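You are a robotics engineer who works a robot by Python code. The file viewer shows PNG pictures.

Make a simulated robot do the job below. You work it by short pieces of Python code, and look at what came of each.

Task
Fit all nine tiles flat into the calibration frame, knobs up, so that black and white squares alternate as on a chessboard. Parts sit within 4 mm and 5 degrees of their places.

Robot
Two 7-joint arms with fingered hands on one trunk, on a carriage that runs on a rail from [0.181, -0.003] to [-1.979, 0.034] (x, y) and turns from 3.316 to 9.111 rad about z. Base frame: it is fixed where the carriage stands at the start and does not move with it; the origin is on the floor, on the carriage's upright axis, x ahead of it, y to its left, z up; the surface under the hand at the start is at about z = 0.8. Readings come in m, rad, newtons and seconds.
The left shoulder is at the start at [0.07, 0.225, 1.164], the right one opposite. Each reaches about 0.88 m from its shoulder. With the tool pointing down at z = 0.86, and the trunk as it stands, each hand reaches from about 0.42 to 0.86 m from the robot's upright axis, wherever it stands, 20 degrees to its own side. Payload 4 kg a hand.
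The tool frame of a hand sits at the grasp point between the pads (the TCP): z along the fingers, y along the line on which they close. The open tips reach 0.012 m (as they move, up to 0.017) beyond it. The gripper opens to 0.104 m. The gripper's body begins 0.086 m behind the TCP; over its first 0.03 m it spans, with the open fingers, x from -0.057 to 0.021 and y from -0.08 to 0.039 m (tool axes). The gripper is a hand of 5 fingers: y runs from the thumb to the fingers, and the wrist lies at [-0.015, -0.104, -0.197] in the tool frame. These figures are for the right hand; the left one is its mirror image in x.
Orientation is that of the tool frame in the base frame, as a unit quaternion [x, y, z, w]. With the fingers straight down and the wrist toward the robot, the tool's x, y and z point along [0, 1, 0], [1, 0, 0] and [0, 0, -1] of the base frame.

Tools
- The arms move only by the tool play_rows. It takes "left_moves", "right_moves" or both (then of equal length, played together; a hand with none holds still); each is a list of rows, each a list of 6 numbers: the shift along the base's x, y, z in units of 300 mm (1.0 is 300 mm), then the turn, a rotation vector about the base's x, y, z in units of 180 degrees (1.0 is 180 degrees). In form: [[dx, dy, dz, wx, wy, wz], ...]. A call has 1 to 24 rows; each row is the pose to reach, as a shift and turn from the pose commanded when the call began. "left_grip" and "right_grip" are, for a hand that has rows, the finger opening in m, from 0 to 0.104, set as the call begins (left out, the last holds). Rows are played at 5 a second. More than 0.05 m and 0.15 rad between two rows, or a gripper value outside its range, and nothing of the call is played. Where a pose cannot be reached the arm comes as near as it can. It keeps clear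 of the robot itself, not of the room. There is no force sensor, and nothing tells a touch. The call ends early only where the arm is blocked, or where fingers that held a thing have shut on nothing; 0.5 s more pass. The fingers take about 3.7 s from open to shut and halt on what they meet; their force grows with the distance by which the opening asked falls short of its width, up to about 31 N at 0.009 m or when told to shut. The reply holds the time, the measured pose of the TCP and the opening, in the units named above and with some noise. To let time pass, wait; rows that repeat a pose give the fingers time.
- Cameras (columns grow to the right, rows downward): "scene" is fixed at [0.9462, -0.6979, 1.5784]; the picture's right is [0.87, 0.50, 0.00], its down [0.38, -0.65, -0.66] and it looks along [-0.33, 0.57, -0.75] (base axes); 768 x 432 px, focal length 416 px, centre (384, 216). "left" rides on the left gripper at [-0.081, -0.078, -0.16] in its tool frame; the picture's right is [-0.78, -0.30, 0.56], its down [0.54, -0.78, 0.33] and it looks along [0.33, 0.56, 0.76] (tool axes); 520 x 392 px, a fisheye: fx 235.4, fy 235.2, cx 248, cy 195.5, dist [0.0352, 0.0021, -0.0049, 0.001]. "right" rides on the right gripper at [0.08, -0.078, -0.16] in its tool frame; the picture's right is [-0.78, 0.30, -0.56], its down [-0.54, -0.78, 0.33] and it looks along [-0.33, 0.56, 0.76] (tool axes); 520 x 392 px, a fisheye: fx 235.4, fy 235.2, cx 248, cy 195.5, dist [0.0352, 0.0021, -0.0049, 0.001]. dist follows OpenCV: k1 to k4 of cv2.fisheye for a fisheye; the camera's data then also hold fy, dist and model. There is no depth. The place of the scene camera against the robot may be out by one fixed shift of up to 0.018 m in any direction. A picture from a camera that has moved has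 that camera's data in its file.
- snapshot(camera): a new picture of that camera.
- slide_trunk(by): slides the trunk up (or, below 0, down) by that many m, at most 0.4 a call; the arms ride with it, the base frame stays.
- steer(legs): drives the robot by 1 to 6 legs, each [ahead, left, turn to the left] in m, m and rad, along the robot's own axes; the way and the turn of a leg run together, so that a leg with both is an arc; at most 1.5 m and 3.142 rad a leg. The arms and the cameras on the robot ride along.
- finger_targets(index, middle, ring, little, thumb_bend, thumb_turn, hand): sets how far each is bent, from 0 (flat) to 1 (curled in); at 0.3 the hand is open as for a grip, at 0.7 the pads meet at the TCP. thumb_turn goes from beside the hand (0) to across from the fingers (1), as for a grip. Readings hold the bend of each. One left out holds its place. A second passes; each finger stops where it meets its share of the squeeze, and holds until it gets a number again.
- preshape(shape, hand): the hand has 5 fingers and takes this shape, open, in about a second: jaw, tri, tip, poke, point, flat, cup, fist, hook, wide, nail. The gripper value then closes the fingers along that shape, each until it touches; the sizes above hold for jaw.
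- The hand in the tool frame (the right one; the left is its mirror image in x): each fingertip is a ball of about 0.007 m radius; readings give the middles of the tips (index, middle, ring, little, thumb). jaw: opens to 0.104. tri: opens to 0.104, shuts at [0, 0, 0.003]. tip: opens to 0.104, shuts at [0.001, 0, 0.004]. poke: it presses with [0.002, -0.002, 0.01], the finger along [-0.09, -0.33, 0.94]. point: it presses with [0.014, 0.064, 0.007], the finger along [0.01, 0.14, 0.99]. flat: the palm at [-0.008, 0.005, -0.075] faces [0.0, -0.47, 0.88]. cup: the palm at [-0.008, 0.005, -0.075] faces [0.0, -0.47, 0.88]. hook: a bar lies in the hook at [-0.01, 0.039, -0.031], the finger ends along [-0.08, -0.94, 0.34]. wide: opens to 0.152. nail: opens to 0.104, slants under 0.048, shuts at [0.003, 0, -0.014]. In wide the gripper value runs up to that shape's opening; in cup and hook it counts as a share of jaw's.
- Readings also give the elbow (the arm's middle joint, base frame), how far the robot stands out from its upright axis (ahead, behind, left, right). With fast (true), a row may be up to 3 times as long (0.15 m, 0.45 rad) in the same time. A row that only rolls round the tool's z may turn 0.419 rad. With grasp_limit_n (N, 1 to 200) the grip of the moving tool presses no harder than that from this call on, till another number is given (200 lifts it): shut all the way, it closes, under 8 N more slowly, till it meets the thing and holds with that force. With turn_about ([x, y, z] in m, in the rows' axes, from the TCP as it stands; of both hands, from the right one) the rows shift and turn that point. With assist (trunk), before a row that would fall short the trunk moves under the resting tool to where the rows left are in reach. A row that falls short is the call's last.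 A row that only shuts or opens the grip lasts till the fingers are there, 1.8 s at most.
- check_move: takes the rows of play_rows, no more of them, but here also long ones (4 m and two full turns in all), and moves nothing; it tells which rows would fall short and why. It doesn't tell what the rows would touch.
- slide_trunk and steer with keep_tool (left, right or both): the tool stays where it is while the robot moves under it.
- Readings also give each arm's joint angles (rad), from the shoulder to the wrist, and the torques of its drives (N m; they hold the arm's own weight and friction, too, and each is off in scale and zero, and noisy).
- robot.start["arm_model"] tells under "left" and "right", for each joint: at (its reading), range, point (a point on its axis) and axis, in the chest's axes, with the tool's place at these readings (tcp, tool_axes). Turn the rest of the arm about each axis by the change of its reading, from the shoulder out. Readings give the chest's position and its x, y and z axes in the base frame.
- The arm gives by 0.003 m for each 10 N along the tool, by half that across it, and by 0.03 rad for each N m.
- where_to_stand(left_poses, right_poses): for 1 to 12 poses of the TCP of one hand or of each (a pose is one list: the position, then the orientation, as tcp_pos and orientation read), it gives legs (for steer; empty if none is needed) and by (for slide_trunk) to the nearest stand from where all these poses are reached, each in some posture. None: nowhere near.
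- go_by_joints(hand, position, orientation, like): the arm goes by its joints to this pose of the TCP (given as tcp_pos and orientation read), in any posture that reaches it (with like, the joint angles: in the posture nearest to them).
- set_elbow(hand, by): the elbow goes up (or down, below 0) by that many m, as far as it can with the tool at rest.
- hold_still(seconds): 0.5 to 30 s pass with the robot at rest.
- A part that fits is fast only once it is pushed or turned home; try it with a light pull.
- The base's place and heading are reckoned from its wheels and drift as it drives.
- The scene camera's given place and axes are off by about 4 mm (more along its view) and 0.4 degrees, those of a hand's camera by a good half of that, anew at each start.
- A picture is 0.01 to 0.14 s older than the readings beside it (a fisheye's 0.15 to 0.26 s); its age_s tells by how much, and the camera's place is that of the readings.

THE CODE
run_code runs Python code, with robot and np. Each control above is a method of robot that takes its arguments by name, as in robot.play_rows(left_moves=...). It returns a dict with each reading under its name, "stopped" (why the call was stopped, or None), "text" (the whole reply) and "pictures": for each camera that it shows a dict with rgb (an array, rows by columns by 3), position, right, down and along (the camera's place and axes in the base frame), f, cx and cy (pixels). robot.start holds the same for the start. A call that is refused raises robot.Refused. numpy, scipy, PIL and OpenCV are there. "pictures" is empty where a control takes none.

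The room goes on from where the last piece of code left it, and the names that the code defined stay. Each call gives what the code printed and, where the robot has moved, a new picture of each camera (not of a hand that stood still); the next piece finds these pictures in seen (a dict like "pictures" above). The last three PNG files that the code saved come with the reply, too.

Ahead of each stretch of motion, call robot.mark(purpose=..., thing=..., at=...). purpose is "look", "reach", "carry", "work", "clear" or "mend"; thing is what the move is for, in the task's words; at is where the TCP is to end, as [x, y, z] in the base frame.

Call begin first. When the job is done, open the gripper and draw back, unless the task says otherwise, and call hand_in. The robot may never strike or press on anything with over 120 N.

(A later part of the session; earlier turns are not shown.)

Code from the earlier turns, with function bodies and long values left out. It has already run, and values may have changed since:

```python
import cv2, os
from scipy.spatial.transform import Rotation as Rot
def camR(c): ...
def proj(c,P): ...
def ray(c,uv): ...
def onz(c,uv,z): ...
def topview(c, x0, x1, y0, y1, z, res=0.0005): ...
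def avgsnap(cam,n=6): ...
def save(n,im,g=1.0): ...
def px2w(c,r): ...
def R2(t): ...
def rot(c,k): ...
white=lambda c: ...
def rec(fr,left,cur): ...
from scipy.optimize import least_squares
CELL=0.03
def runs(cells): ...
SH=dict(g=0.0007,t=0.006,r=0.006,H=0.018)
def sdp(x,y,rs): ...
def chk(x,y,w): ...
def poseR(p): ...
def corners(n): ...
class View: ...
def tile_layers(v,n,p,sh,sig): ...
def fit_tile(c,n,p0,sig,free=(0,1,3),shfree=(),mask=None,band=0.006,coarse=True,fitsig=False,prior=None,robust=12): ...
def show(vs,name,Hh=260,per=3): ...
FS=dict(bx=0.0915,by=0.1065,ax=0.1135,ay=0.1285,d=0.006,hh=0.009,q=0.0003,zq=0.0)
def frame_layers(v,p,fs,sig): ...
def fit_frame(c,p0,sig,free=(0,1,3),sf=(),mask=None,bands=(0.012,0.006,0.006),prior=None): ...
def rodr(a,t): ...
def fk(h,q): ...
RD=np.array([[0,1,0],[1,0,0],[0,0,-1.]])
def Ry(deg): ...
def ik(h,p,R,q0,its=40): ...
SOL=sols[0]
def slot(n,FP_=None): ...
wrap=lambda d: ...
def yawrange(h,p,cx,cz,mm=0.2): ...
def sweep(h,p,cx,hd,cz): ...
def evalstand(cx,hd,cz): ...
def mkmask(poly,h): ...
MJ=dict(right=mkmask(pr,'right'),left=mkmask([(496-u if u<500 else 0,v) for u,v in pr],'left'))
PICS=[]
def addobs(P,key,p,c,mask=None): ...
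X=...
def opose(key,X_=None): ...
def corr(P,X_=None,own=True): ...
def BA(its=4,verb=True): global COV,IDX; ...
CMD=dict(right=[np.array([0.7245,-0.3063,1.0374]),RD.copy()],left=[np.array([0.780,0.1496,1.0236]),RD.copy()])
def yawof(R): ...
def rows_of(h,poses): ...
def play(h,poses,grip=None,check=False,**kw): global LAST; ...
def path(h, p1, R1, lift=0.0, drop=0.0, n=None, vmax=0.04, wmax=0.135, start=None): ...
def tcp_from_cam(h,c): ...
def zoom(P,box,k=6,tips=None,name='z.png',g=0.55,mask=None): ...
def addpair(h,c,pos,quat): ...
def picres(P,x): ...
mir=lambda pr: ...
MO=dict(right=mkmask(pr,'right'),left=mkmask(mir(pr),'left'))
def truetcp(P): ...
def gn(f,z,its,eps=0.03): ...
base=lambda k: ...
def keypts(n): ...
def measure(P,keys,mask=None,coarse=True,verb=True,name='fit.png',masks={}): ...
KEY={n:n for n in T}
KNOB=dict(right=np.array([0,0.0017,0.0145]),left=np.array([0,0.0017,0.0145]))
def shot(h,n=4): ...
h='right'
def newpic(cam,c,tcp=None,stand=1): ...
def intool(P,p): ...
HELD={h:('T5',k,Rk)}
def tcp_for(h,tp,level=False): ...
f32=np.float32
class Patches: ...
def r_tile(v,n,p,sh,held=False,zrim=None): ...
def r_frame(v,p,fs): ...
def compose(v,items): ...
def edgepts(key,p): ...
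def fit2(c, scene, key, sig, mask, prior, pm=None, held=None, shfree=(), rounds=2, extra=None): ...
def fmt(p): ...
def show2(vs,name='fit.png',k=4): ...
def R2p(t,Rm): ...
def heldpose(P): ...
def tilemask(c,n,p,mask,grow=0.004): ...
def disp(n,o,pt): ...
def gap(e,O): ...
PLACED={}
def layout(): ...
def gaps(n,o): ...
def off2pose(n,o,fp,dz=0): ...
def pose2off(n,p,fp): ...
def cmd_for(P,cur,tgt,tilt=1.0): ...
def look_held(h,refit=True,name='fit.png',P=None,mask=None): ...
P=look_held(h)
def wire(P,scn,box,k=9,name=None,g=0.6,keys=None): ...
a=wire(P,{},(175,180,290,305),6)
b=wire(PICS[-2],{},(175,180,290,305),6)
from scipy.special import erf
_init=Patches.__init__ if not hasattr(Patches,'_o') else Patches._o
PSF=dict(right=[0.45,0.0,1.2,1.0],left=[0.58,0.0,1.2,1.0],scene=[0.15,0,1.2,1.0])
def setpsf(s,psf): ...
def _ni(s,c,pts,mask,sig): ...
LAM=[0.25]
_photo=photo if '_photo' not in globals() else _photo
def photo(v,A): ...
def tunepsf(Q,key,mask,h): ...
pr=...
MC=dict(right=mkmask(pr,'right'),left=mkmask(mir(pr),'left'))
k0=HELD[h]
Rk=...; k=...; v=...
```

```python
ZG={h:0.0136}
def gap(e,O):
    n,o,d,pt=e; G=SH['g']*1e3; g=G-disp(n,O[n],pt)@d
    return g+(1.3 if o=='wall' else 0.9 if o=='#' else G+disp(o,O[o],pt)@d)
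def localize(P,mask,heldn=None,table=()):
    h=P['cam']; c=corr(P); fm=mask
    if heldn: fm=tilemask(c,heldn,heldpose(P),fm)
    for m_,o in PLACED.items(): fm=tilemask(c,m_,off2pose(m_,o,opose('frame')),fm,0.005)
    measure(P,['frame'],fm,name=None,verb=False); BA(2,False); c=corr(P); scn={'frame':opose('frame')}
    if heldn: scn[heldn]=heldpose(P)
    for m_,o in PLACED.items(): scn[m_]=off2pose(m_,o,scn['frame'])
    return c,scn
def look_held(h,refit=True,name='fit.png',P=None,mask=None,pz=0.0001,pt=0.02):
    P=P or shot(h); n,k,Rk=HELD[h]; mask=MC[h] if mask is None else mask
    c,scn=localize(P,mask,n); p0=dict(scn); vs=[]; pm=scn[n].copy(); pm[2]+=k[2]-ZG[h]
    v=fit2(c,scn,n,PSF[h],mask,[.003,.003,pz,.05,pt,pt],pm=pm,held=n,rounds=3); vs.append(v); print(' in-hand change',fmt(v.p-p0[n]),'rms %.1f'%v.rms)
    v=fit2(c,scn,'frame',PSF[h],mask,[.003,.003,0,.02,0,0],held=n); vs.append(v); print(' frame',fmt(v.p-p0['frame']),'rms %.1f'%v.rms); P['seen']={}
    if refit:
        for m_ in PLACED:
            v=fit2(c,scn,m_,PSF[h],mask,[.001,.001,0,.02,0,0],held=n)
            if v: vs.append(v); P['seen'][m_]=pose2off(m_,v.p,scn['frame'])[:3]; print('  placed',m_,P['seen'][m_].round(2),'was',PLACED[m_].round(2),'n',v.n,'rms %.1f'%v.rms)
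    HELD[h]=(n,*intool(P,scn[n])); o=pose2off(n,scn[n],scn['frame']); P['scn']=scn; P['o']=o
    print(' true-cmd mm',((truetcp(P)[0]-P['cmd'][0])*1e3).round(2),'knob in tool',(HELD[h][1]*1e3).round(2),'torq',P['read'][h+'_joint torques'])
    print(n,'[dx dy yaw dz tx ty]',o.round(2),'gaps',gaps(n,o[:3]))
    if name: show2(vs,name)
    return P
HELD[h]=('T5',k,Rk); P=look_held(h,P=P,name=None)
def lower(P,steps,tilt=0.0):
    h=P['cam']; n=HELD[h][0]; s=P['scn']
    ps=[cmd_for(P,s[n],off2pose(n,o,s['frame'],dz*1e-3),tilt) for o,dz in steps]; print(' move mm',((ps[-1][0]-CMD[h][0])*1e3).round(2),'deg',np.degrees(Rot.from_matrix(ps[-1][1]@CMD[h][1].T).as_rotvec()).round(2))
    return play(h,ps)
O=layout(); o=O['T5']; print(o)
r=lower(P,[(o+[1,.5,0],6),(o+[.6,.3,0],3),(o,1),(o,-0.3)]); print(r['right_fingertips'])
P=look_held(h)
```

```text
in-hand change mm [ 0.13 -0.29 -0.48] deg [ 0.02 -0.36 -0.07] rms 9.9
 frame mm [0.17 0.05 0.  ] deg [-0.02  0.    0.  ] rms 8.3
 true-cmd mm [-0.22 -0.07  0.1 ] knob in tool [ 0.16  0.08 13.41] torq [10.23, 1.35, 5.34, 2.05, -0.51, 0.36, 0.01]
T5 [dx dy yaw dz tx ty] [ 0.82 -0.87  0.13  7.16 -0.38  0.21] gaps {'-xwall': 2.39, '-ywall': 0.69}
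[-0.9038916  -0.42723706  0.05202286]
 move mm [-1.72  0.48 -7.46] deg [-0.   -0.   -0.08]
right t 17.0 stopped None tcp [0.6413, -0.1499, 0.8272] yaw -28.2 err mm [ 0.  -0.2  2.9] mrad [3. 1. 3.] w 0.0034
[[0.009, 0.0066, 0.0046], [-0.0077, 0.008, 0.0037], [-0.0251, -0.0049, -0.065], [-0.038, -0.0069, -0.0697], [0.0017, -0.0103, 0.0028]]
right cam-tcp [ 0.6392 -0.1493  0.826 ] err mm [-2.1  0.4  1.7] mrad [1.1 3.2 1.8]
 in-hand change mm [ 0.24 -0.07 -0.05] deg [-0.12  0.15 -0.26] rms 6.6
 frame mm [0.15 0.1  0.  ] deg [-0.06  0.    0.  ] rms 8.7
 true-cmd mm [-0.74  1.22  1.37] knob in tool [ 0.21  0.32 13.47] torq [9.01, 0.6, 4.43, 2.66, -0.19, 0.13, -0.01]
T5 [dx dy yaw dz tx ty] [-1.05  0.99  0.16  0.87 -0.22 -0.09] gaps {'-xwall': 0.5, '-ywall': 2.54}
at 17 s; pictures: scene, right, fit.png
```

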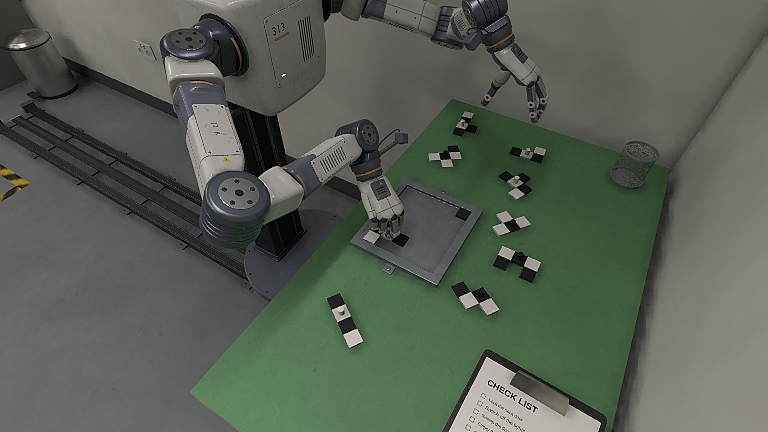

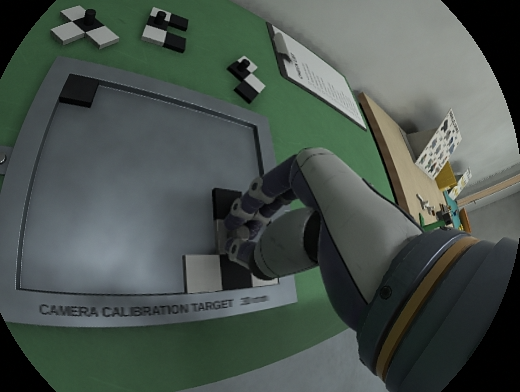

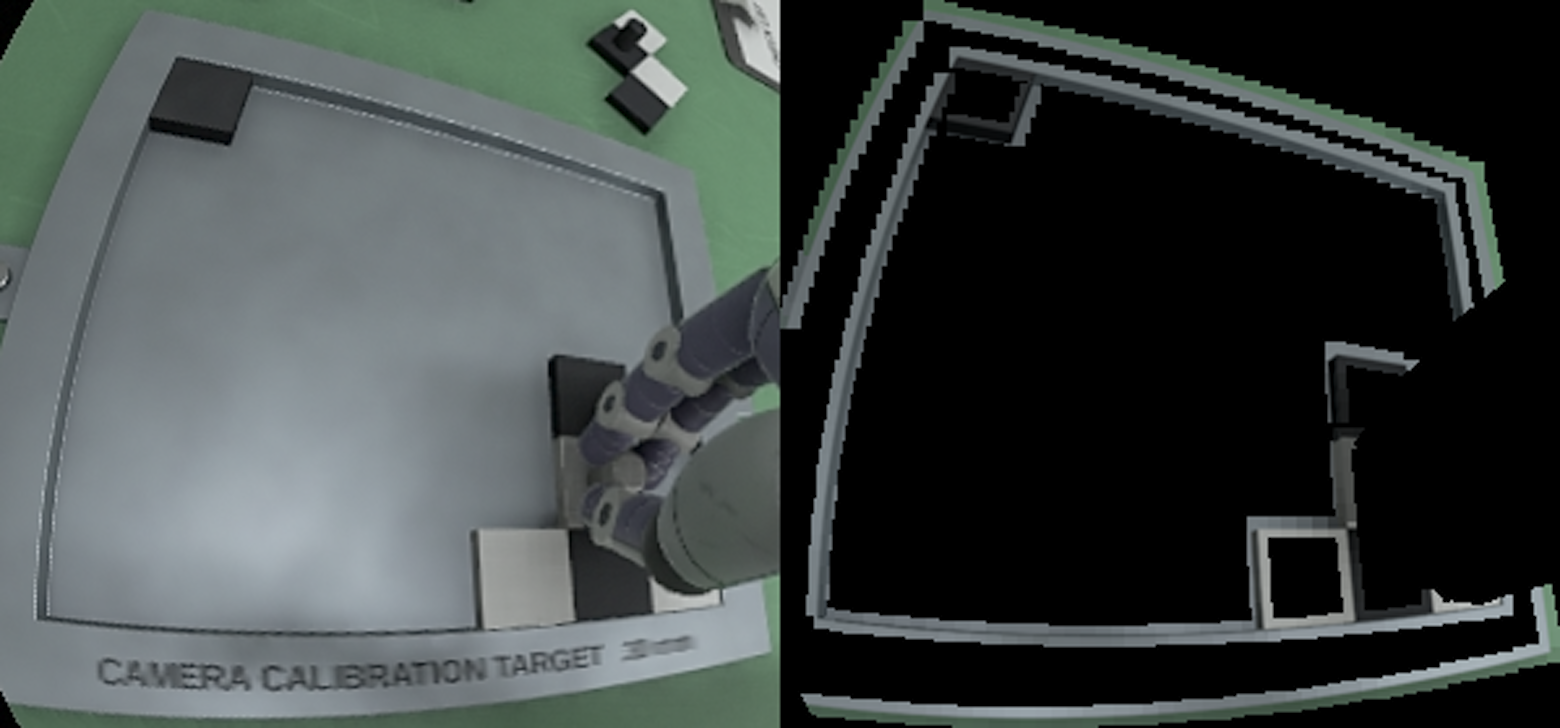

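```python
a=wire(P,{},(175,240,305,315),10); b=wire(P,P['scn'],(175,240,305,315),10); save('a.png',np.vstack([a,b]))
for Q in PICS[-3:]: print(Q['read']['right_joint angles'],Q['read']['right_joint torques'],Q['read']['chest position'],(X[Q['id']]*1e3).round(1),(Rot.from_matrix(truetcp(Q)[1]@Q['cmd'][1].T).as_rotvec()*1e3).round(1))
```

```text
[1.26, 0.681, -1.653, 2.178, -2.506, 1.784, -1.127] [10.38, 2.09, 5.81, 1.97, -0.5, 0.3, -0.06] [0.1791, -0.0032, 1.1643] [-0.5  0.3 -1.2 -1.7  0.7  0.2] [-3.5  0.3 -1.8]
[1.293, 0.677, -1.752, 2.175, -2.55, 1.728, -1.1] [10.23, 1.35, 5.34, 2.05, -0.51, 0.36, 0.01] [0.1791, -0.0032, 1.1645] [-0.5  0.1  0.5  0.1  0.5 -5.4] [ 0.8  3.8 -1. ]
[1.281, 0.67, -1.761, 2.169, -2.566, 1.726, -1.089] [9.01, 0.6, 4.43, 2.66, -0.19, 0.13, -0.01] [0.1788, -0.0033, 1.1646] [ 1.3  0.8 -0.4 -0.4  0.2  1.2] [0.6 3.5 3. ]
at 17 s; pictures: a.png
```

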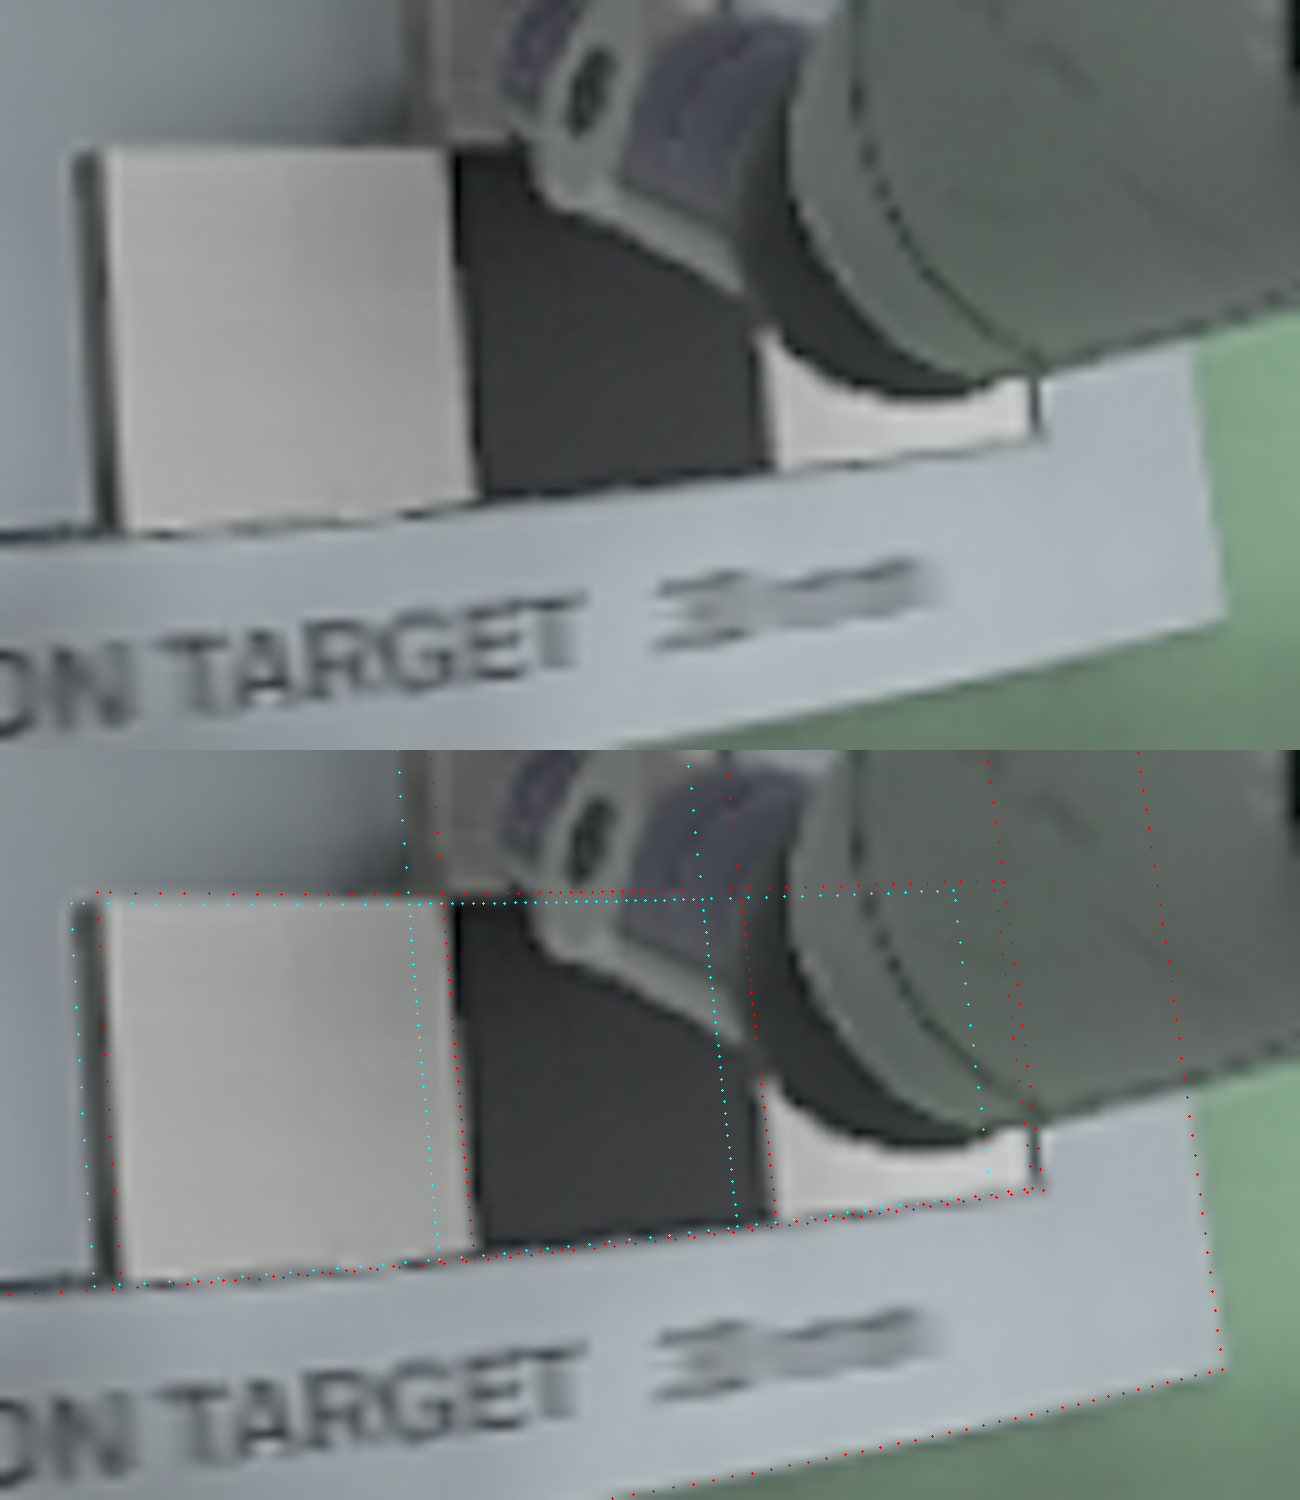

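```python
p0,R0=CMD[h]
r=play(h,[(p0+[0,-0.001,0.0004],R0),(p0+[0,-0.0018,0.0004],R0)]); P=look_held(h,name=None)
robot.mark(purpose="clear",thing="big T tile",at=(p0+[0,0,0.03]).tolist())
r=play(h,[tuple(CMD[h])],grip=0.026); print(r['right_fingertips'])
def look_placed(h,n=None,o0=None,mask=None,P=None,name='fit.png',pz=0,upd=True):
    P=P or shot(h); mask=MO[h]&MC[h] if mask is None else mask
    if n: PLACED[n]=np.array(o0[:3])
    c,scn=localize(P,mask); vs=[]
    for m_ in PLACED: scn[m_][2]+=DZ[0]
    if n: fit2(c,scn,n,PSF[h],mask,[.003,.003,0,.05,0,0],rounds=2)
    vs.append(fit2(c,scn,'frame',PSF[h],mask,[.003,.003,0,.02,0,0])); P['seen']={}
    for m_ in PLACED:
        v=fit2(c,scn,m_,PSF[h],mask,[.002,.002,pz,.02,pz*10,pz*10])
        if v:
            vs.append(v); o=pose2off(m_,v.p,scn['frame']); P['seen'][m_]=o[:3]; print('  placed',m_,o.round(2),'was',PLACED[m_].round(2),'n',v.n,'rms %.1f'%v.rms)
            if upd and v.n>=12: PLACED[m_]=o[:3]
    P['scn']=scn
    if name: show2(vs,name)
    return P
DZ=[0.0]
P=look_placed(h,'T5',P['o']); P=look_placed(h,P=P,pz=0.003,upd=False)
wire(P,{},(175,180,305,315),7,'a.png');
```

```text
right t 17.6 stopped None tcp [0.6414, -0.1504, 0.827] yaw -28.4 err mm [0.1 1.1 2.3] mrad [2. 3. 0.] w 0.0044
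right cam-tcp [ 0.6417 -0.15    0.8256] err mm [0.4 1.5 0.9] mrad [2.1 3.7 4.3]
 in-hand change mm [ 0.16 -0.12  0.14] deg [ 0.07 -0.18  0.15] rms 6.2
 frame mm [0.12 0.1  0.  ] deg [-0.03  0.    0.  ] rms 8.4
 true-cmd mm [-0.76  2.92  0.78] knob in tool [ 0.18  0.52 13.33] torq [10.09, 2.21, 4.56, 2.64, -0.14, 0.41, -0.17]
T5 [dx dy yaw dz tx ty] [-1.06  1.05  0.18  0.78 -0.39  0.02] gaps {'-xwall': 0.47, '-ywall': 2.58}
right t 19.0 stopped None tcp [0.6418, -0.1515, 0.8268] yaw -28.4 err mm [0.5 0.  2.1] mrad [4. 4. 0.] w 0.0306
[[0.0093, 0.0203, 0.0041], [-0.0081, 0.0212, 0.0037], [-0.0243, -0.008, -0.0576], [-0.0356, -0.0083, -0.0636], [-0.0001, -0.0264, 0.0029]]
right cam-tcp [ 0.6417 -0.1512  0.8261] err mm [0.4 0.3 1.4] mrad [4.4 4.6 1.2]
  placed T5 [-0.79  0.49  0.25  0.    0.    0.  ] was [-1.06  1.05  0.18] n 42 rms 7.3
  placed T5 [-1.2   1.19  0.19  1.41  0.82 -0.17] was [-0.79  0.49  0.25] n 43 rms 6.2
at 19 s; pictures: scene, right, fit.png, a.png
```

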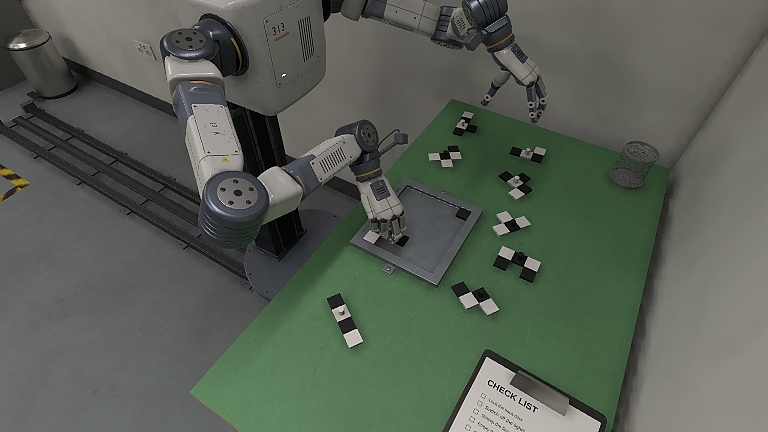

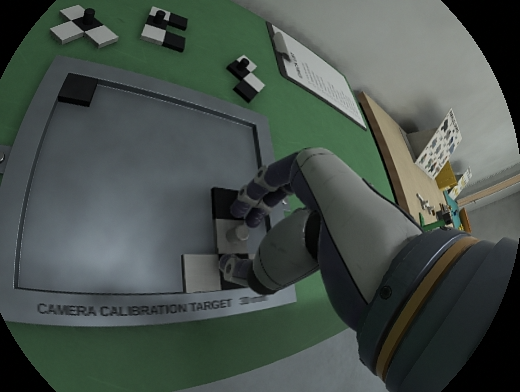

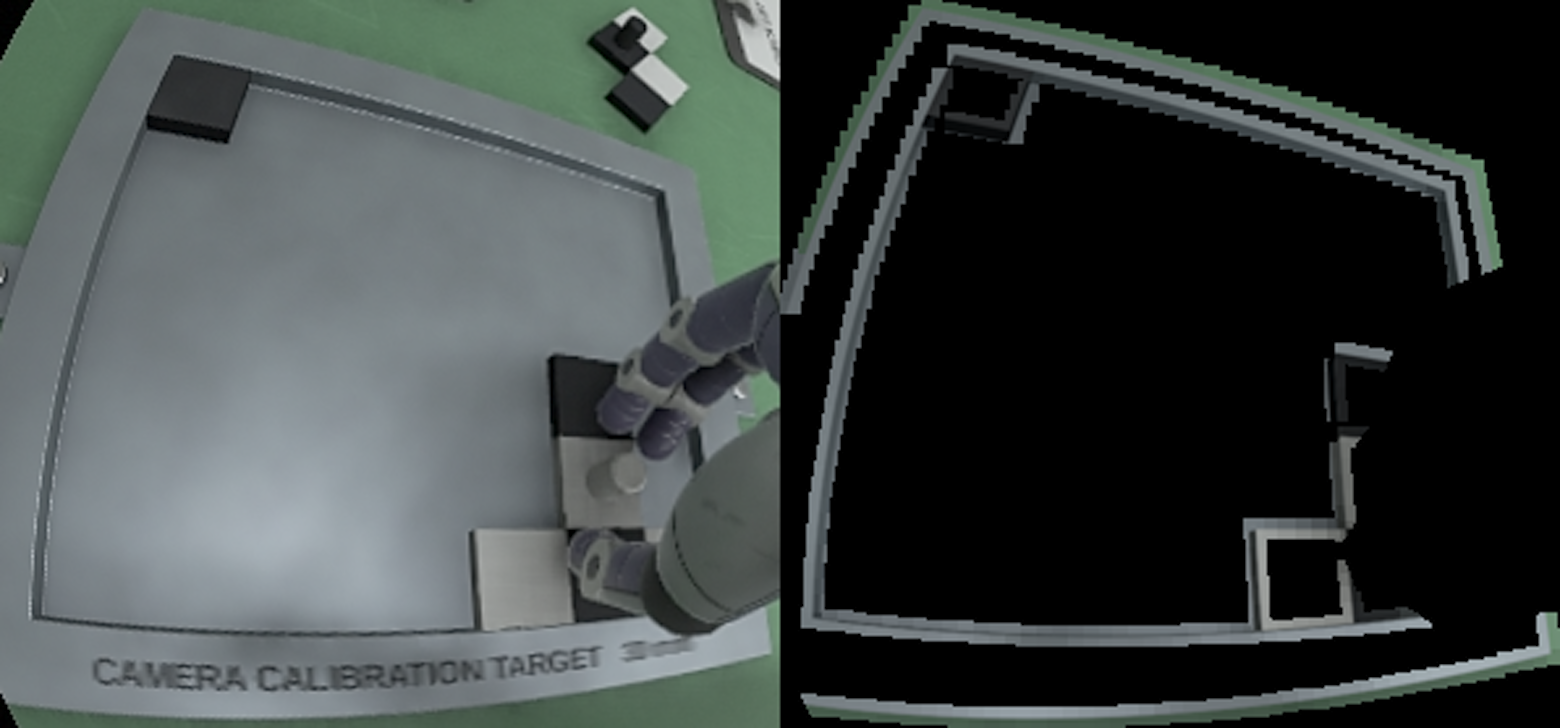

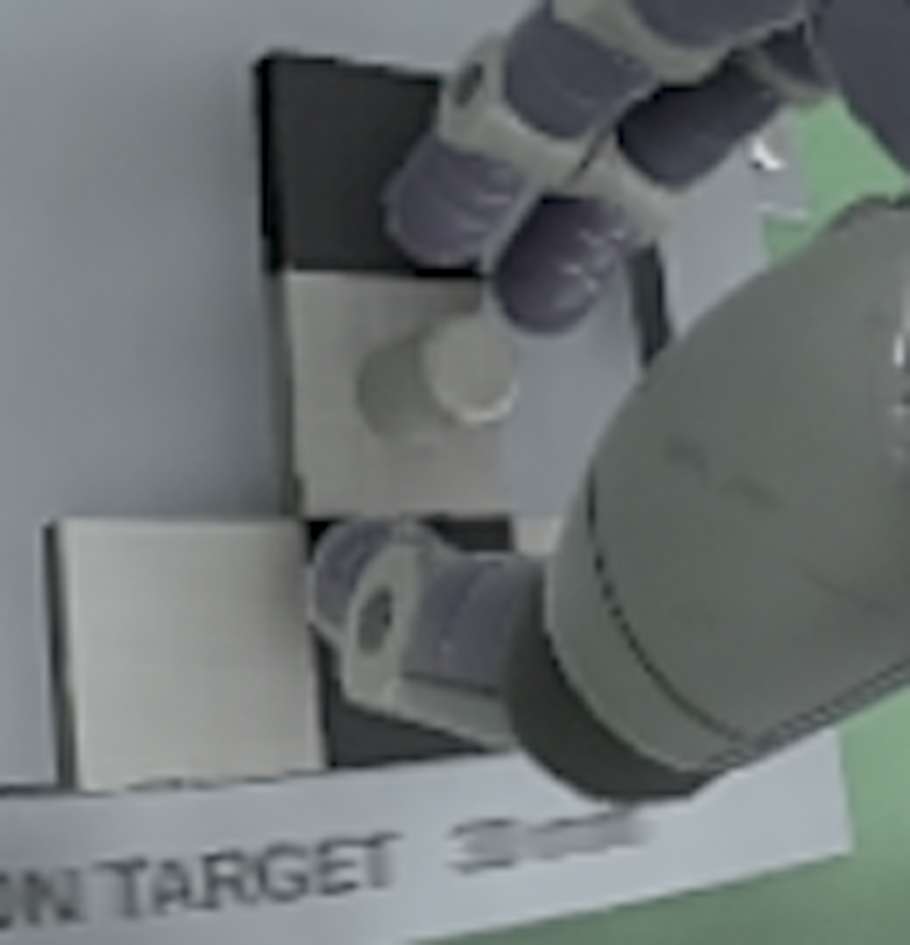

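```python
NAME=dict(T5='big T tile',I='bar tile',U='U tile',S='S tile',Y='Y tile',T4='small T tile',F1='F tile with white knob',F2='F tile with black knob',L='L tile')
for k in KNOB: KNOB[k]=np.array([0,-0.0005,0.0140])
def approach(h,n,yaw,lift=0.05,drop=0.05,first=(0.006,0.018),grip=0.03,go=True):
    R=Ry(yaw); g=opose(KEY[n])[:3]-R@KNOB[h]; up=[(CMD[h][0]+[0,0,z],CMD[h][1]) for z in first]
    ps=up+path(h,g+[0,0,0.028],R,lift=lift,drop=drop,start=up[-1] if up else None,vmax=0.035,wmax=0.145)
    r=robot.check_move(**{h+'_moves':rows_of(h,ps)}); print(len(ps),r['text'].split('\n')[0])
    if not r['text'].startswith('every row'): print(r['text']); return
    if not go: return
    robot.mark(purpose="reach",thing="knob of the "+NAME[n],at=g.tolist()); play(h,ps,grip=grip)
    P=shot(h); m=measure(P,[KEY[n]],MO[h]); P['k']=intool(P,m[KEY[n]])[0]; print('knob in tool',(P['k']*1e3).round(1),P['read'][h+'_joint angles']); return P
P=approach(h,'I',-42)
```

```text
12 every row is in reach
right t 21.8 stopped None tcp [0.6572, -0.3744, 0.8491] yaw -41.8 err mm [-1.5  0.5  0.6] mrad [ 3. -1.  3.] w 0.0277
right cam-tcp [ 0.6577 -0.3735  0.8493] err mm [-1.   1.4  0.8] mrad [ 2.2 -0.7  4.8]
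  right I d mm [ 1.   1.3 -1.6] deg [0.06 0.   0.  ] rms 4.8
knob in tool [ 1.1  1.2 44.4] [1.321, 1.267, -1.689, 2.135, -2.485, 1.403, -1.361]
at 22 s; pictures: scene, right, fit.png
```

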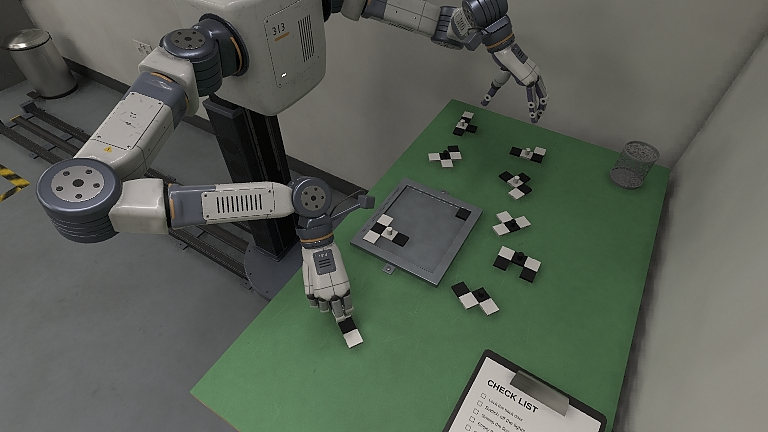

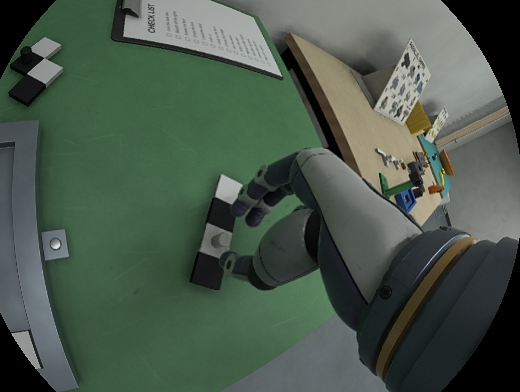

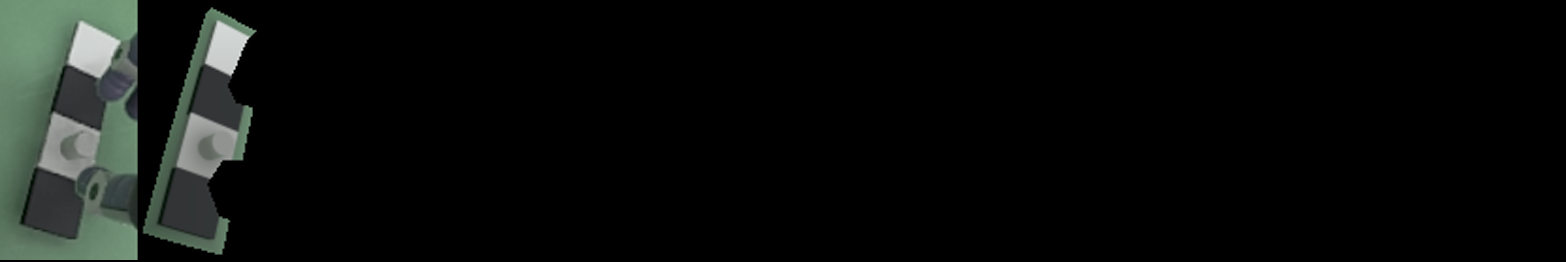

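```python
def scene_check(dzs=(0,),name='sc.png'):
    c=corr(dict(cam='scene',c=avgsnap('scene',6)))
    for dz in dzs:
        scn={'frame':opose('frame')}
        for m_,o in PLACED.items(): scn[m_]=off2pose(m_,o,scn['frame'],dz)
        v=fit2(c,scn,'frame',PSF['scene'],None,[.003,.003,0,.02,0,0]); print('scene frame',fmt(v.p-opose('frame')),v.rms.round(1))
        for m_ in PLACED:
            v=fit2(c,scn,m_,PSF['scene'],None,[.003,.003,0,.03,0,0]); print('  ',m_,pose2off(m_,v.p,scn['frame'])[:4].round(2),'was',PLACED[m_].round(2),v.rms.round(1))
    save(name,cv2.resize(c['rgb'][170:295,340:495],None,fx=7,fy=7,interpolation=cv2.INTER_CUBIC),0.7)
PSF['scene']=[0.2,0.25,1.2,1.05]
scene_check((0,0.001))
def grasp(h,P):
    n=base(list(P['obs'])[0]); BA(2,False); k=intool(P,opose(KEY[n]))[0]; R=CMD[h][1]; d=R@(k-KNOB[h]); print('down',(d*1e3).round(1))
    play(h,path(h,CMD[h][0]+d,R,drop=0.012,n=5))
    P=shot(h); m=measure(P,[KEY[n]],MO[h],name=None); k=intool(P,m[KEY[n]])[0]; print('knob in tool',(k*1e3).round(1))
    v=fit2(corr(P),{n:m[KEY[n]]},n,PSF[h],MO[h],[.003,.003,.003,.05,0,0]); k=intool(P,v.p)[0]; print('knob in tool (2)',(k*1e3).round(2)); ZG[h]=k[2]
    if np.abs(k-KNOB[h]).max()>0.003: print('NOT CLOSING'); return P
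    return close(h,n,P,v.p)
def close(h,n,P,p):
    HELD[h]=(n,*intool(P,p))
    r=play(h,[tuple(CMD[h])],grip=0.0,grasp_limit_n=10); print(r[h+'_fingertips'])
    P=shot(h); scn={n:heldpose(P)}; p0=scn[n]
    v=fit2(corr(P),scn,n,PSF[h],MC[h],[.003,.003,.0001,.05,.01,.01],held=n,rounds=3); print('moved by grip',fmt(v.p-p0),v.rms.round(1)); HELD[h]=(n,*intool(P,v.p)); print((HELD[h][1]*1e3).round(2)); show2([v],'fit.png',5)
    return P
P=grasp(h,P)
```

```text
scene frame mm [0.07 0.29 0.  ] deg [-0.14  0.    0.  ] 11.8
   T5 [-1.2   1.56  0.25  0.  ] was [-0.79  0.49  0.25] 14.1
scene frame mm [0.08 0.3  0.  ] deg [-0.14  0.    0.  ] 10.8
   T5 [-0.8   0.85  0.25  1.  ] was [-0.79  0.49  0.25] 14.0
down [  2.   -0.3 -30.2]
right t 23.3 stopped None tcp [0.6618, -0.3755, 0.8198] yaw -41.8 err mm [ 1.1 -0.3  1.5] mrad [ 4. -5.  3.] w 0.028
right cam-tcp [ 0.6618 -0.3744  0.8205] err mm [1.1 0.8 2.2] mrad [ 2.1 -3.   4.1]
  right I d mm [0.4 1.7 1.1] deg [-0.03  0.    0.  ] rms 5.1
knob in tool [-0.8 -3.3 12.9]
knob in tool (2) [-0.71 -3.47 12.51]
right t 25.0 stopped None tcp [0.664, -0.3758, 0.82] yaw -41.8 err mm [ 3.3 -0.6  1.7] mrad [ 3. -3.  3.] w 0.0046
[[0.0086, 0.0068, 0.0035], [-0.009, 0.0114, 0.004], [-0.0239, -0.0064, -0.0602], [-0.0357, -0.0065, -0.067], [0.0, -0.0103, 0.0034]]
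right cam-tcp [ 0.6622 -0.3744  0.82  ] err mm [1.5 0.8 1.6] mrad [ 2.4 -2.6  4.3]
moved by grip mm [ 2.85 -4.32  0.02] deg [-1.03 -0.19 -0.35] 5.1
[-2.04  1.53 12.49]
at 25 s; pictures: scene, right, sc.png, fit.png
```

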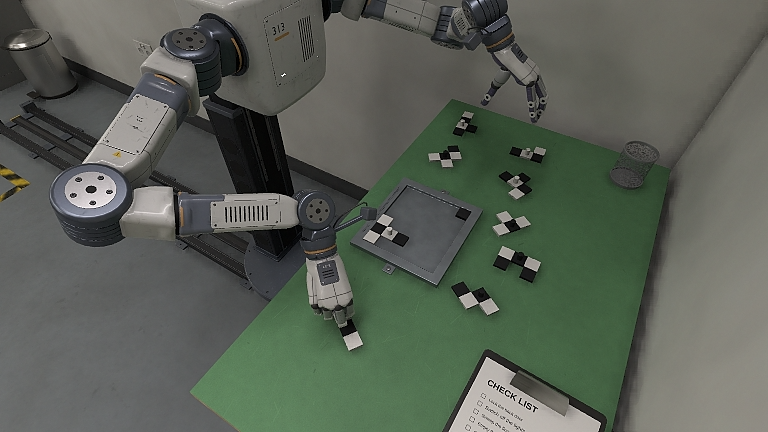

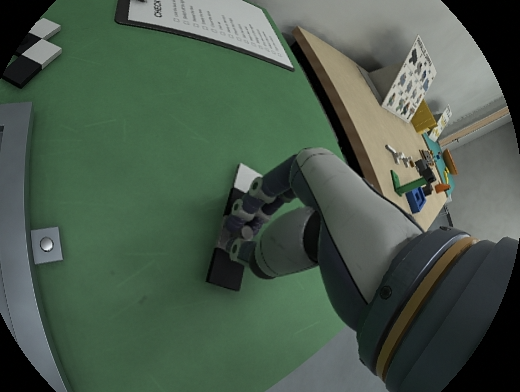

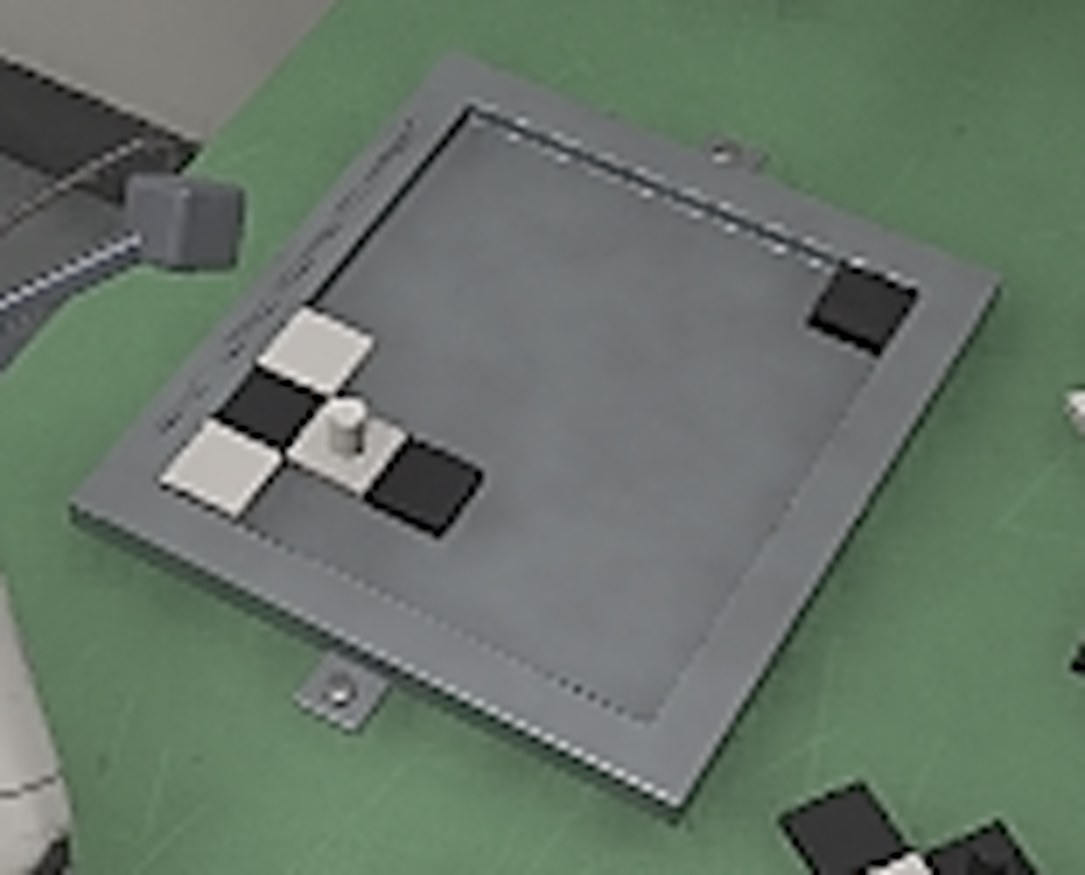

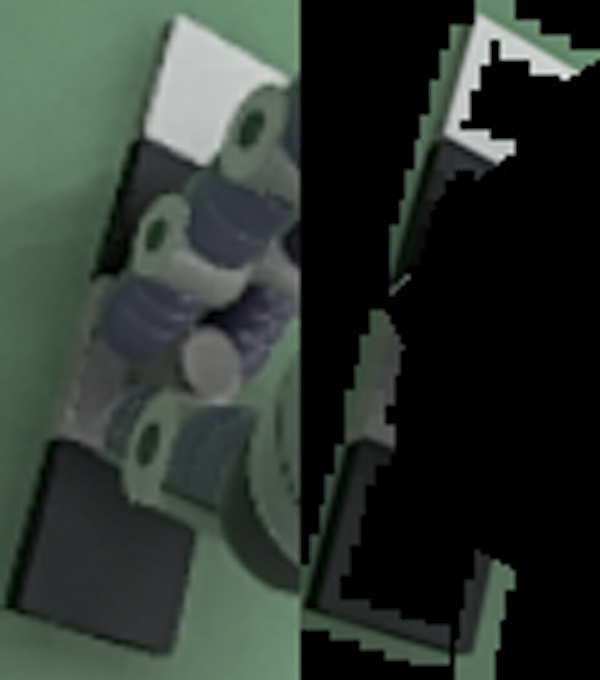

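```python
DZ[0]=0.0008; PLACED['T5']=np.array([-0.95,1.0,0.23])
def off2pose(n,o,fp,dz=0):
    (i,j),k,_=SOL[n]; Rf=poseR(fp); return R2p(fp[:3]+Rf@[(i-2.5)*CELL+o[0]*1e-3,(j-3)*CELL+o[1]*1e-3,dz+DZ[0]],Rf@rodr([0,0,1],k*np.pi/2+np.radians(o[2])))
def pose2off(n,p,fp):
    (i,j),k,_=SOL[n]; Rf=poseR(fp); q=R2p(Rf.T@(p[:3]-fp[:3]),Rf.T@poseR(p))
    return np.array([(q[0]-(i-2.5)*CELL)*1e3,(q[1]-(j-3)*CELL)*1e3,wrap(np.degrees(q[3])-90*k),(q[2]-DZ[0])*1e3,*np.degrees(q[4:])])
def r_frame(v,p,fs):
    fs={k:float(a) for k,a in fs.items()}; x,y,ax,ay=v.loc(p); w=v.w; cov=lambda s:np.clip(0.5-s/w,0,1)
    box=lambda x,y,a,b:np.maximum(np.abs(x)-a,np.abs(y)-b)
    so=box(x,y,fs['ax'],fs['ay']); out=cov(so); inn=cov(box(x,y,fs['bx'],fs['by'])); sm=so
    for k in(0.5,1): sm=np.minimum(sm,box(x-ax*(fs['hh']*k),y-ay*(fs['hh']*k),fs['ax'],fs['ay']))
    al=cov(sm); ins=(so<-0.01).astype(f32); xf=x-ax*fs['d']; yf=y-ay*fs['d']; fl=cov(box(xf,yf,fs['bx'],fs['by']))*ins
    sq=lambda x,y:np.maximum(np.maximum(0.06+fs['q']-x,0.075+fs['qy']-y),np.maximum(x-0.09,y-0.105)-fs['qo']); s1=sq(x+ax*fs['zq'],y+ay*fs['zq']); bt=cov(s1); ba=cov(np.minimum(np.minimum(s1,sq(xf,yf)),sq((x+xf)/2,(y+yf)/2)))*ins
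    return [(0,'fside',al-ins),(0,'floor',fl*(1-ba)),(0,'wall',(ins-fl)*(1-ba)),(0,'tsB',ba),(1.5,'rim',out-inn),(2,'tB',bt)]
def compose(v,items):
    cl={}; rem=1; t2=0
    for lv in sorted({i[0] for i in items},reverse=True):
        it=[i for i in items if i[0]==lv]
        if lv==1.5: it=[(l,c,np.minimum(a/np.maximum(1-t2,1e-3),1)) for l,c,a in it]
        tot=sum(i[2] for i in it); k=rem/np.maximum(tot,1)
        for _,c,a in it: cl[c]=cl.get(c,0)+a*k
        rem=rem*(1-np.minimum(tot,1))
        if lv==2: t2=np.minimum(tot,1)
    cl['bg']=rem; v.cls=sorted(cl)
    return np.stack([(v.K@cl[c]@v.K.T).reshape(v.n,-1) for c in v.cls],-1).astype(float)
def look_placed(h,n=None,o0=None,mask=None,P=None,name='fit.png',pz=0,upd=True):
    P=P or shot(h); mask=MO[h]&MC[h] if mask is None else mask
    if n: PLACED[n]=np.array(o0[:3])
    c,scn=localize(P,mask); vs=[]
    if n:
        s2=dict(scn); v=fit2(c,s2,n,PSF[h],mask,[.003,.003,.003,.05,.05,.05],rounds=2); print('  free fit',n,pose2off(n,v.p,scn['frame']).round(2))
        fit2(c,scn,n,PSF[h],mask,[.003,.003,0,.05,0,0],rounds=1)
    vs.append(fit2(c,scn,'frame',PSF[h],mask,[.003,.003,0,.02,0,0])); P['seen']={}
    for m_ in PLACED:
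        v=fit2(c,scn,m_,PSF[h],mask,[.002,.002,pz,.02,pz*10,pz*10])
        if v:
            vs.append(v); o=pose2off(m_,v.p,scn['frame']); P['seen'][m_]=o[:3]; print('  placed',m_,o[:6 if pz else 3].round(2),'was',PLACED[m_].round(2),'n',v.n,'rms %.1f'%v.rms)
            if upd and v.n>=15: PLACED[m_]=o[:3]
    P['scn']=scn
    if name: show2(vs,name)
    return P
FS.update(zq=0.0008,q=0.0007,qy=0.0007,qo=0.0008,d=0.006)
for Q in [PICS[1],PICS[2],PICS[3],PICS[4]]+[q for q in PICS if 'scn' in q][:2]:
    scn=dict(Q.get('scn',{'frame':opose('frame')})); hh_=Q['cam']
    v=fit2(corr(Q),scn,'frame',PSF[hh_],MC[hh_]&MJ[hh_],[.003,.003,0,.02,0,0],held='T5',shfree=('bx','by','ax','ay','d','q','qy','qo'),rounds=3); print(hh_,{a:round(float(b)*1e3,2) for a,b in v.sh.items()},v.rms.round(1))
def carry(h,o,lift=0.06,drop=0.05,hover=0.016,go=True):
    n=HELD[h][0]; pt,Rt=tcp_for(h,off2pose(n,o,opose('frame'))); up=[(CMD[h][0]+[0,0,0.006],CMD[h][1])]
    ps=up+path(h,pt+[0,0,hover+0.004],Rt,lift=lift,drop=drop,start=up[-1],vmax=0.03,wmax=0.147)+[(pt+[0,0,hover+0.0015],Rt),(pt+[0,0,hover],Rt)]
    if len(ps)>24: ps=ps[:23]+ps[-1:]
    r=robot.check_move(**{h+'_moves':rows_of(h,ps)}); print(len(ps),'yaw',yawof(Rt).round(1),r['text'].split('\n')[0])
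    if not r['text'].startswith('every row'): print(r['text']); return
    if not go: return ps
    robot.mark(purpose="carry",thing=NAME[n],at=pt.tolist()); r=play(h,ps); print(r[h+'_fingertips'],r[h+'_joint angles'])
    return look_held(h,pt=0.04)
print(gaps('I',[0.5,0,0]))
P=carry(h,[0.8,0,0])
```

```text
left {'bx': 91.01, 'by': 105.8, 'ax': 112.38, 'ay': 127.72, 'd': 6.23, 'hh': 11.0, 'q': 0.73, 'zq': 0.8, 'qy': 1.5, 'qo': 0.42} 4.7
right {'bx': 91.06, 'by': 106.08, 'ax': 112.41, 'ay': 127.49, 'd': 6.31, 'hh': 11.0, 'q': 0.61, 'zq': 0.8, 'qy': 0.72, 'qo': 0.69} 4.2
right {'bx': 91.2, 'by': 106.64, 'ax': 112.52, 'ay': 127.18, 'd': 8.5, 'hh': 11.0, 'q': 1.15, 'zq': 0.8, 'qy': 1.81, 'qo': 0.93} 6.6
left {'bx': 90.81, 'by': 106.16, 'ax': 112.55, 'ay': 127.54, 'd': 6.83, 'hh': 11.0, 'q': 1.28, 'zq': 0.8, 'qy': 1.23, 'qo': -0.26} 5.1
right {'bx': 91.28, 'by': 106.45, 'ax': 112.36, 'ay': 127.44, 'd': 9.43, 'hh': 11.0, 'q': 0.57, 'zq': 0.8, 'qy': 1.37, 'qo': 0.7} 7.1
right {'bx': 91.26, 'by': 106.38, 'ax': 112.3, 'ay': 127.37, 'd': 9.19, 'hh': 11.0, 'q': 0.7, 'zq': 0.8, 'qy': 1.29, 'qo': 0.68} 8.5
{'+yT5': 1.68, '-xT5': 2.01, '-ywall': 1.67}
13 yaw -8.5 every row is in reach
right t 27.9 stopped None tcp [0.6711, -0.1793, 0.8407] yaw -8.4 err mm [-0.5 -0.8  0. ] mrad [-0. -3.  1.] w 0.003
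[[0.0071, 0.0055, 0.0034], [-0.0105, 0.0108, 0.0042], [-0.0244, -0.0045, -0.0661], [-0.0363, -0.006, -0.0702], [-0.0011, -0.009, 0.0031]] [1.332, 0.883, -1.733, 2.169, -2.56, 1.36, -1.524]
right cam-tcp [ 0.6709 -0.1794  0.8424] err mm [-0.7 -0.9  1.7] mrad [ 1.7 -2.3  1.8]
 in-hand change mm [ 0.08 -0.37  0.  ] deg [-0.06  0.2   0.17] rms 5.9
 frame mm [ 0.06 -0.    0.  ] deg [-0.06  0.    0.  ] rms 7.7
  placed T5 [-1.13  1.08  0.12] was [-0.95  1.    0.23] n 85 rms 8.2
 true-cmd mm [-0.75  0.04  1.46] knob in tool [-2.39  1.66 12.49] torq [10.15, 2.27, 6.32, 1.91, -0.55, -0.08, 0.04]
I [dx dy yaw dz tx ty] [-5.000e-02 -2.800e-01 -2.000e-02  1.749e+01  1.000e-02 -3.100e-01] gaps {'+yT5': 1.95, '-xT5': 1.45, '-ywall': 1.36}
at 28 s; pictures: scene, right, fit.png
```

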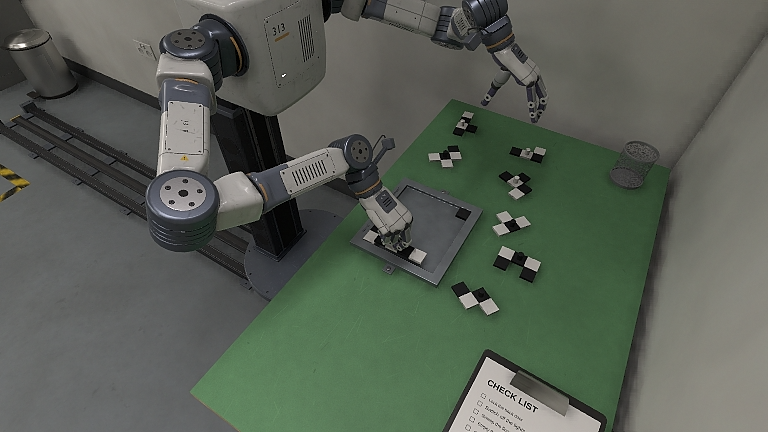

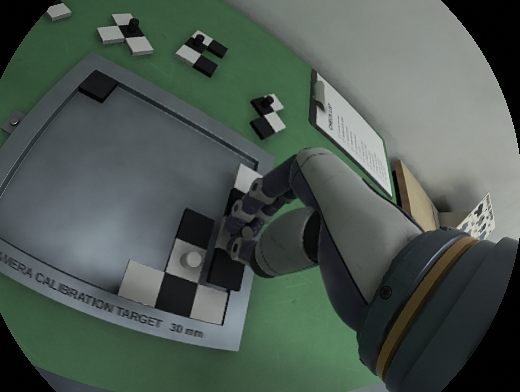

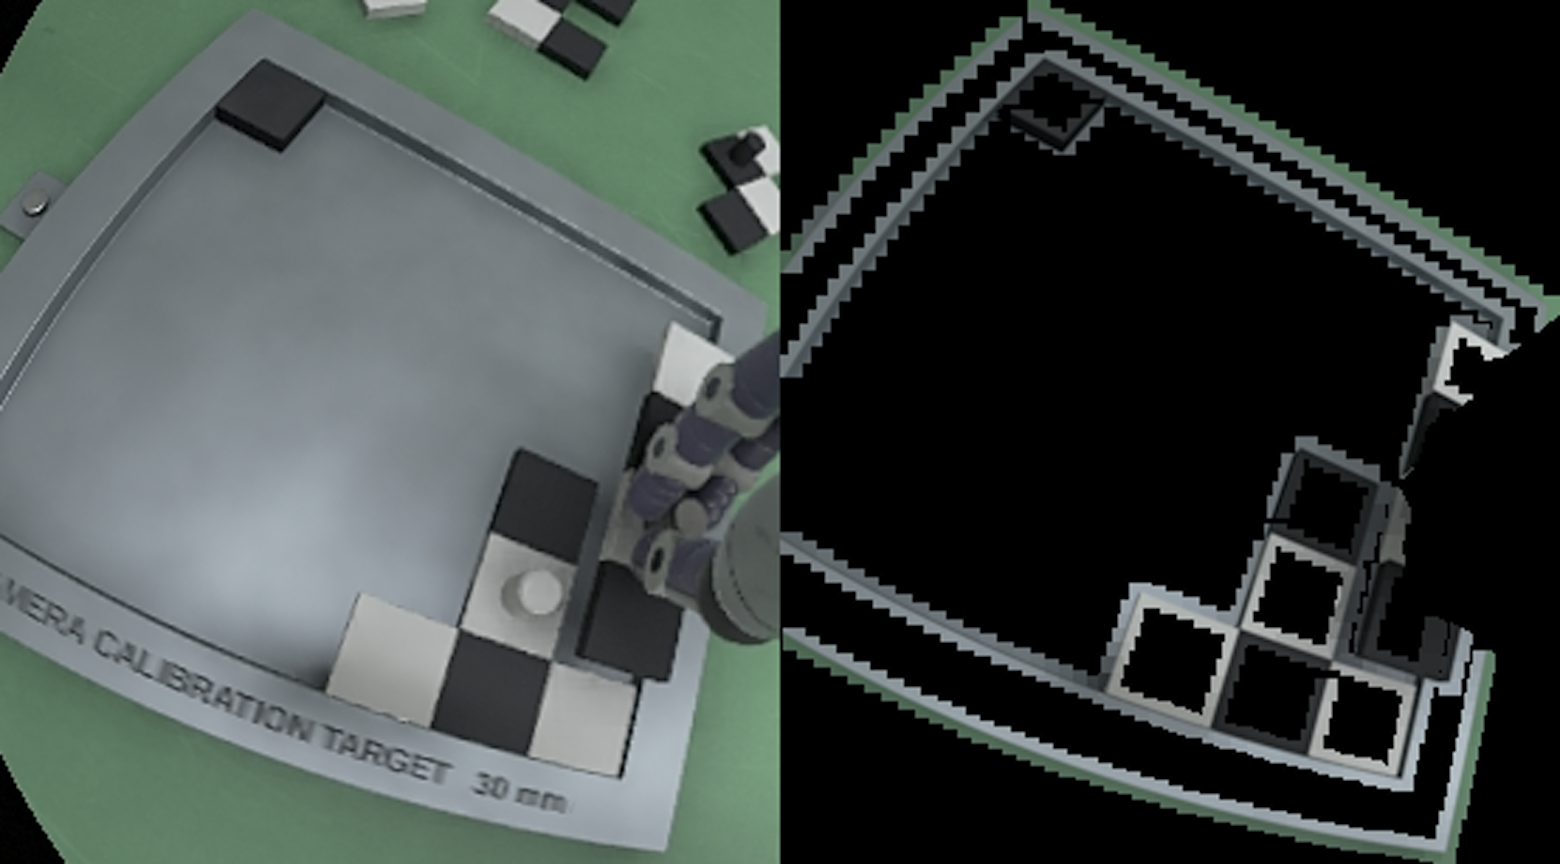

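```python
np.set_printoptions(suppress=True); FS.update(bx=0.0912,by=0.1063,qy=0.001,qo=0.0006); PLACED['T5']=np.array([-1.05,1.05,0.17])
o=np.array([0.3,0,0.05]); r=lower(P,[(o,14),(o,10),(o,8)]); P=look_held(h,name=None)
```

```text
move mm [ 0.36  0.28 -9.49] deg [-0.   -0.    0.07]
right t 29.0 stopped None tcp [0.6726, -0.1796, 0.8321] yaw -8.4 err mm [ 0.6 -1.3  0.9] mrad [-0. -3. -0.] w 0.003
right cam-tcp [ 0.6721 -0.1789  0.8318] err mm [ 0.1 -0.7  0.6] mrad [ 3.1 -2.5 -0.1]
 in-hand change mm [ 0.07  0.1  -0.  ] deg [ 0.03  0.22 -0.02] rms 6.6
 frame mm [ 0.06 -0.01  0.  ] deg [-0.1  0.   0. ] rms 7.4
  placed T5 [-1.07  1.2   0.19] was [-1.05  1.05  0.17] n 91 rms 8.4
 true-cmd mm [ 0.4  -0.47 -0.28] knob in tool [-2.28  1.71 12.5 ] torq [9.7, 1.74, 6.19, 2.04, -0.59, 0.1, 0.06]
I [dx dy yaw dz tx ty] [ 1.57 -0.27  0.07  6.23  0.29 -0.29] gaps {'+yT5': 2.07, '-xT5': 3.24, '-ywall': 1.34}
at 29 s; pictures: scene, right
```

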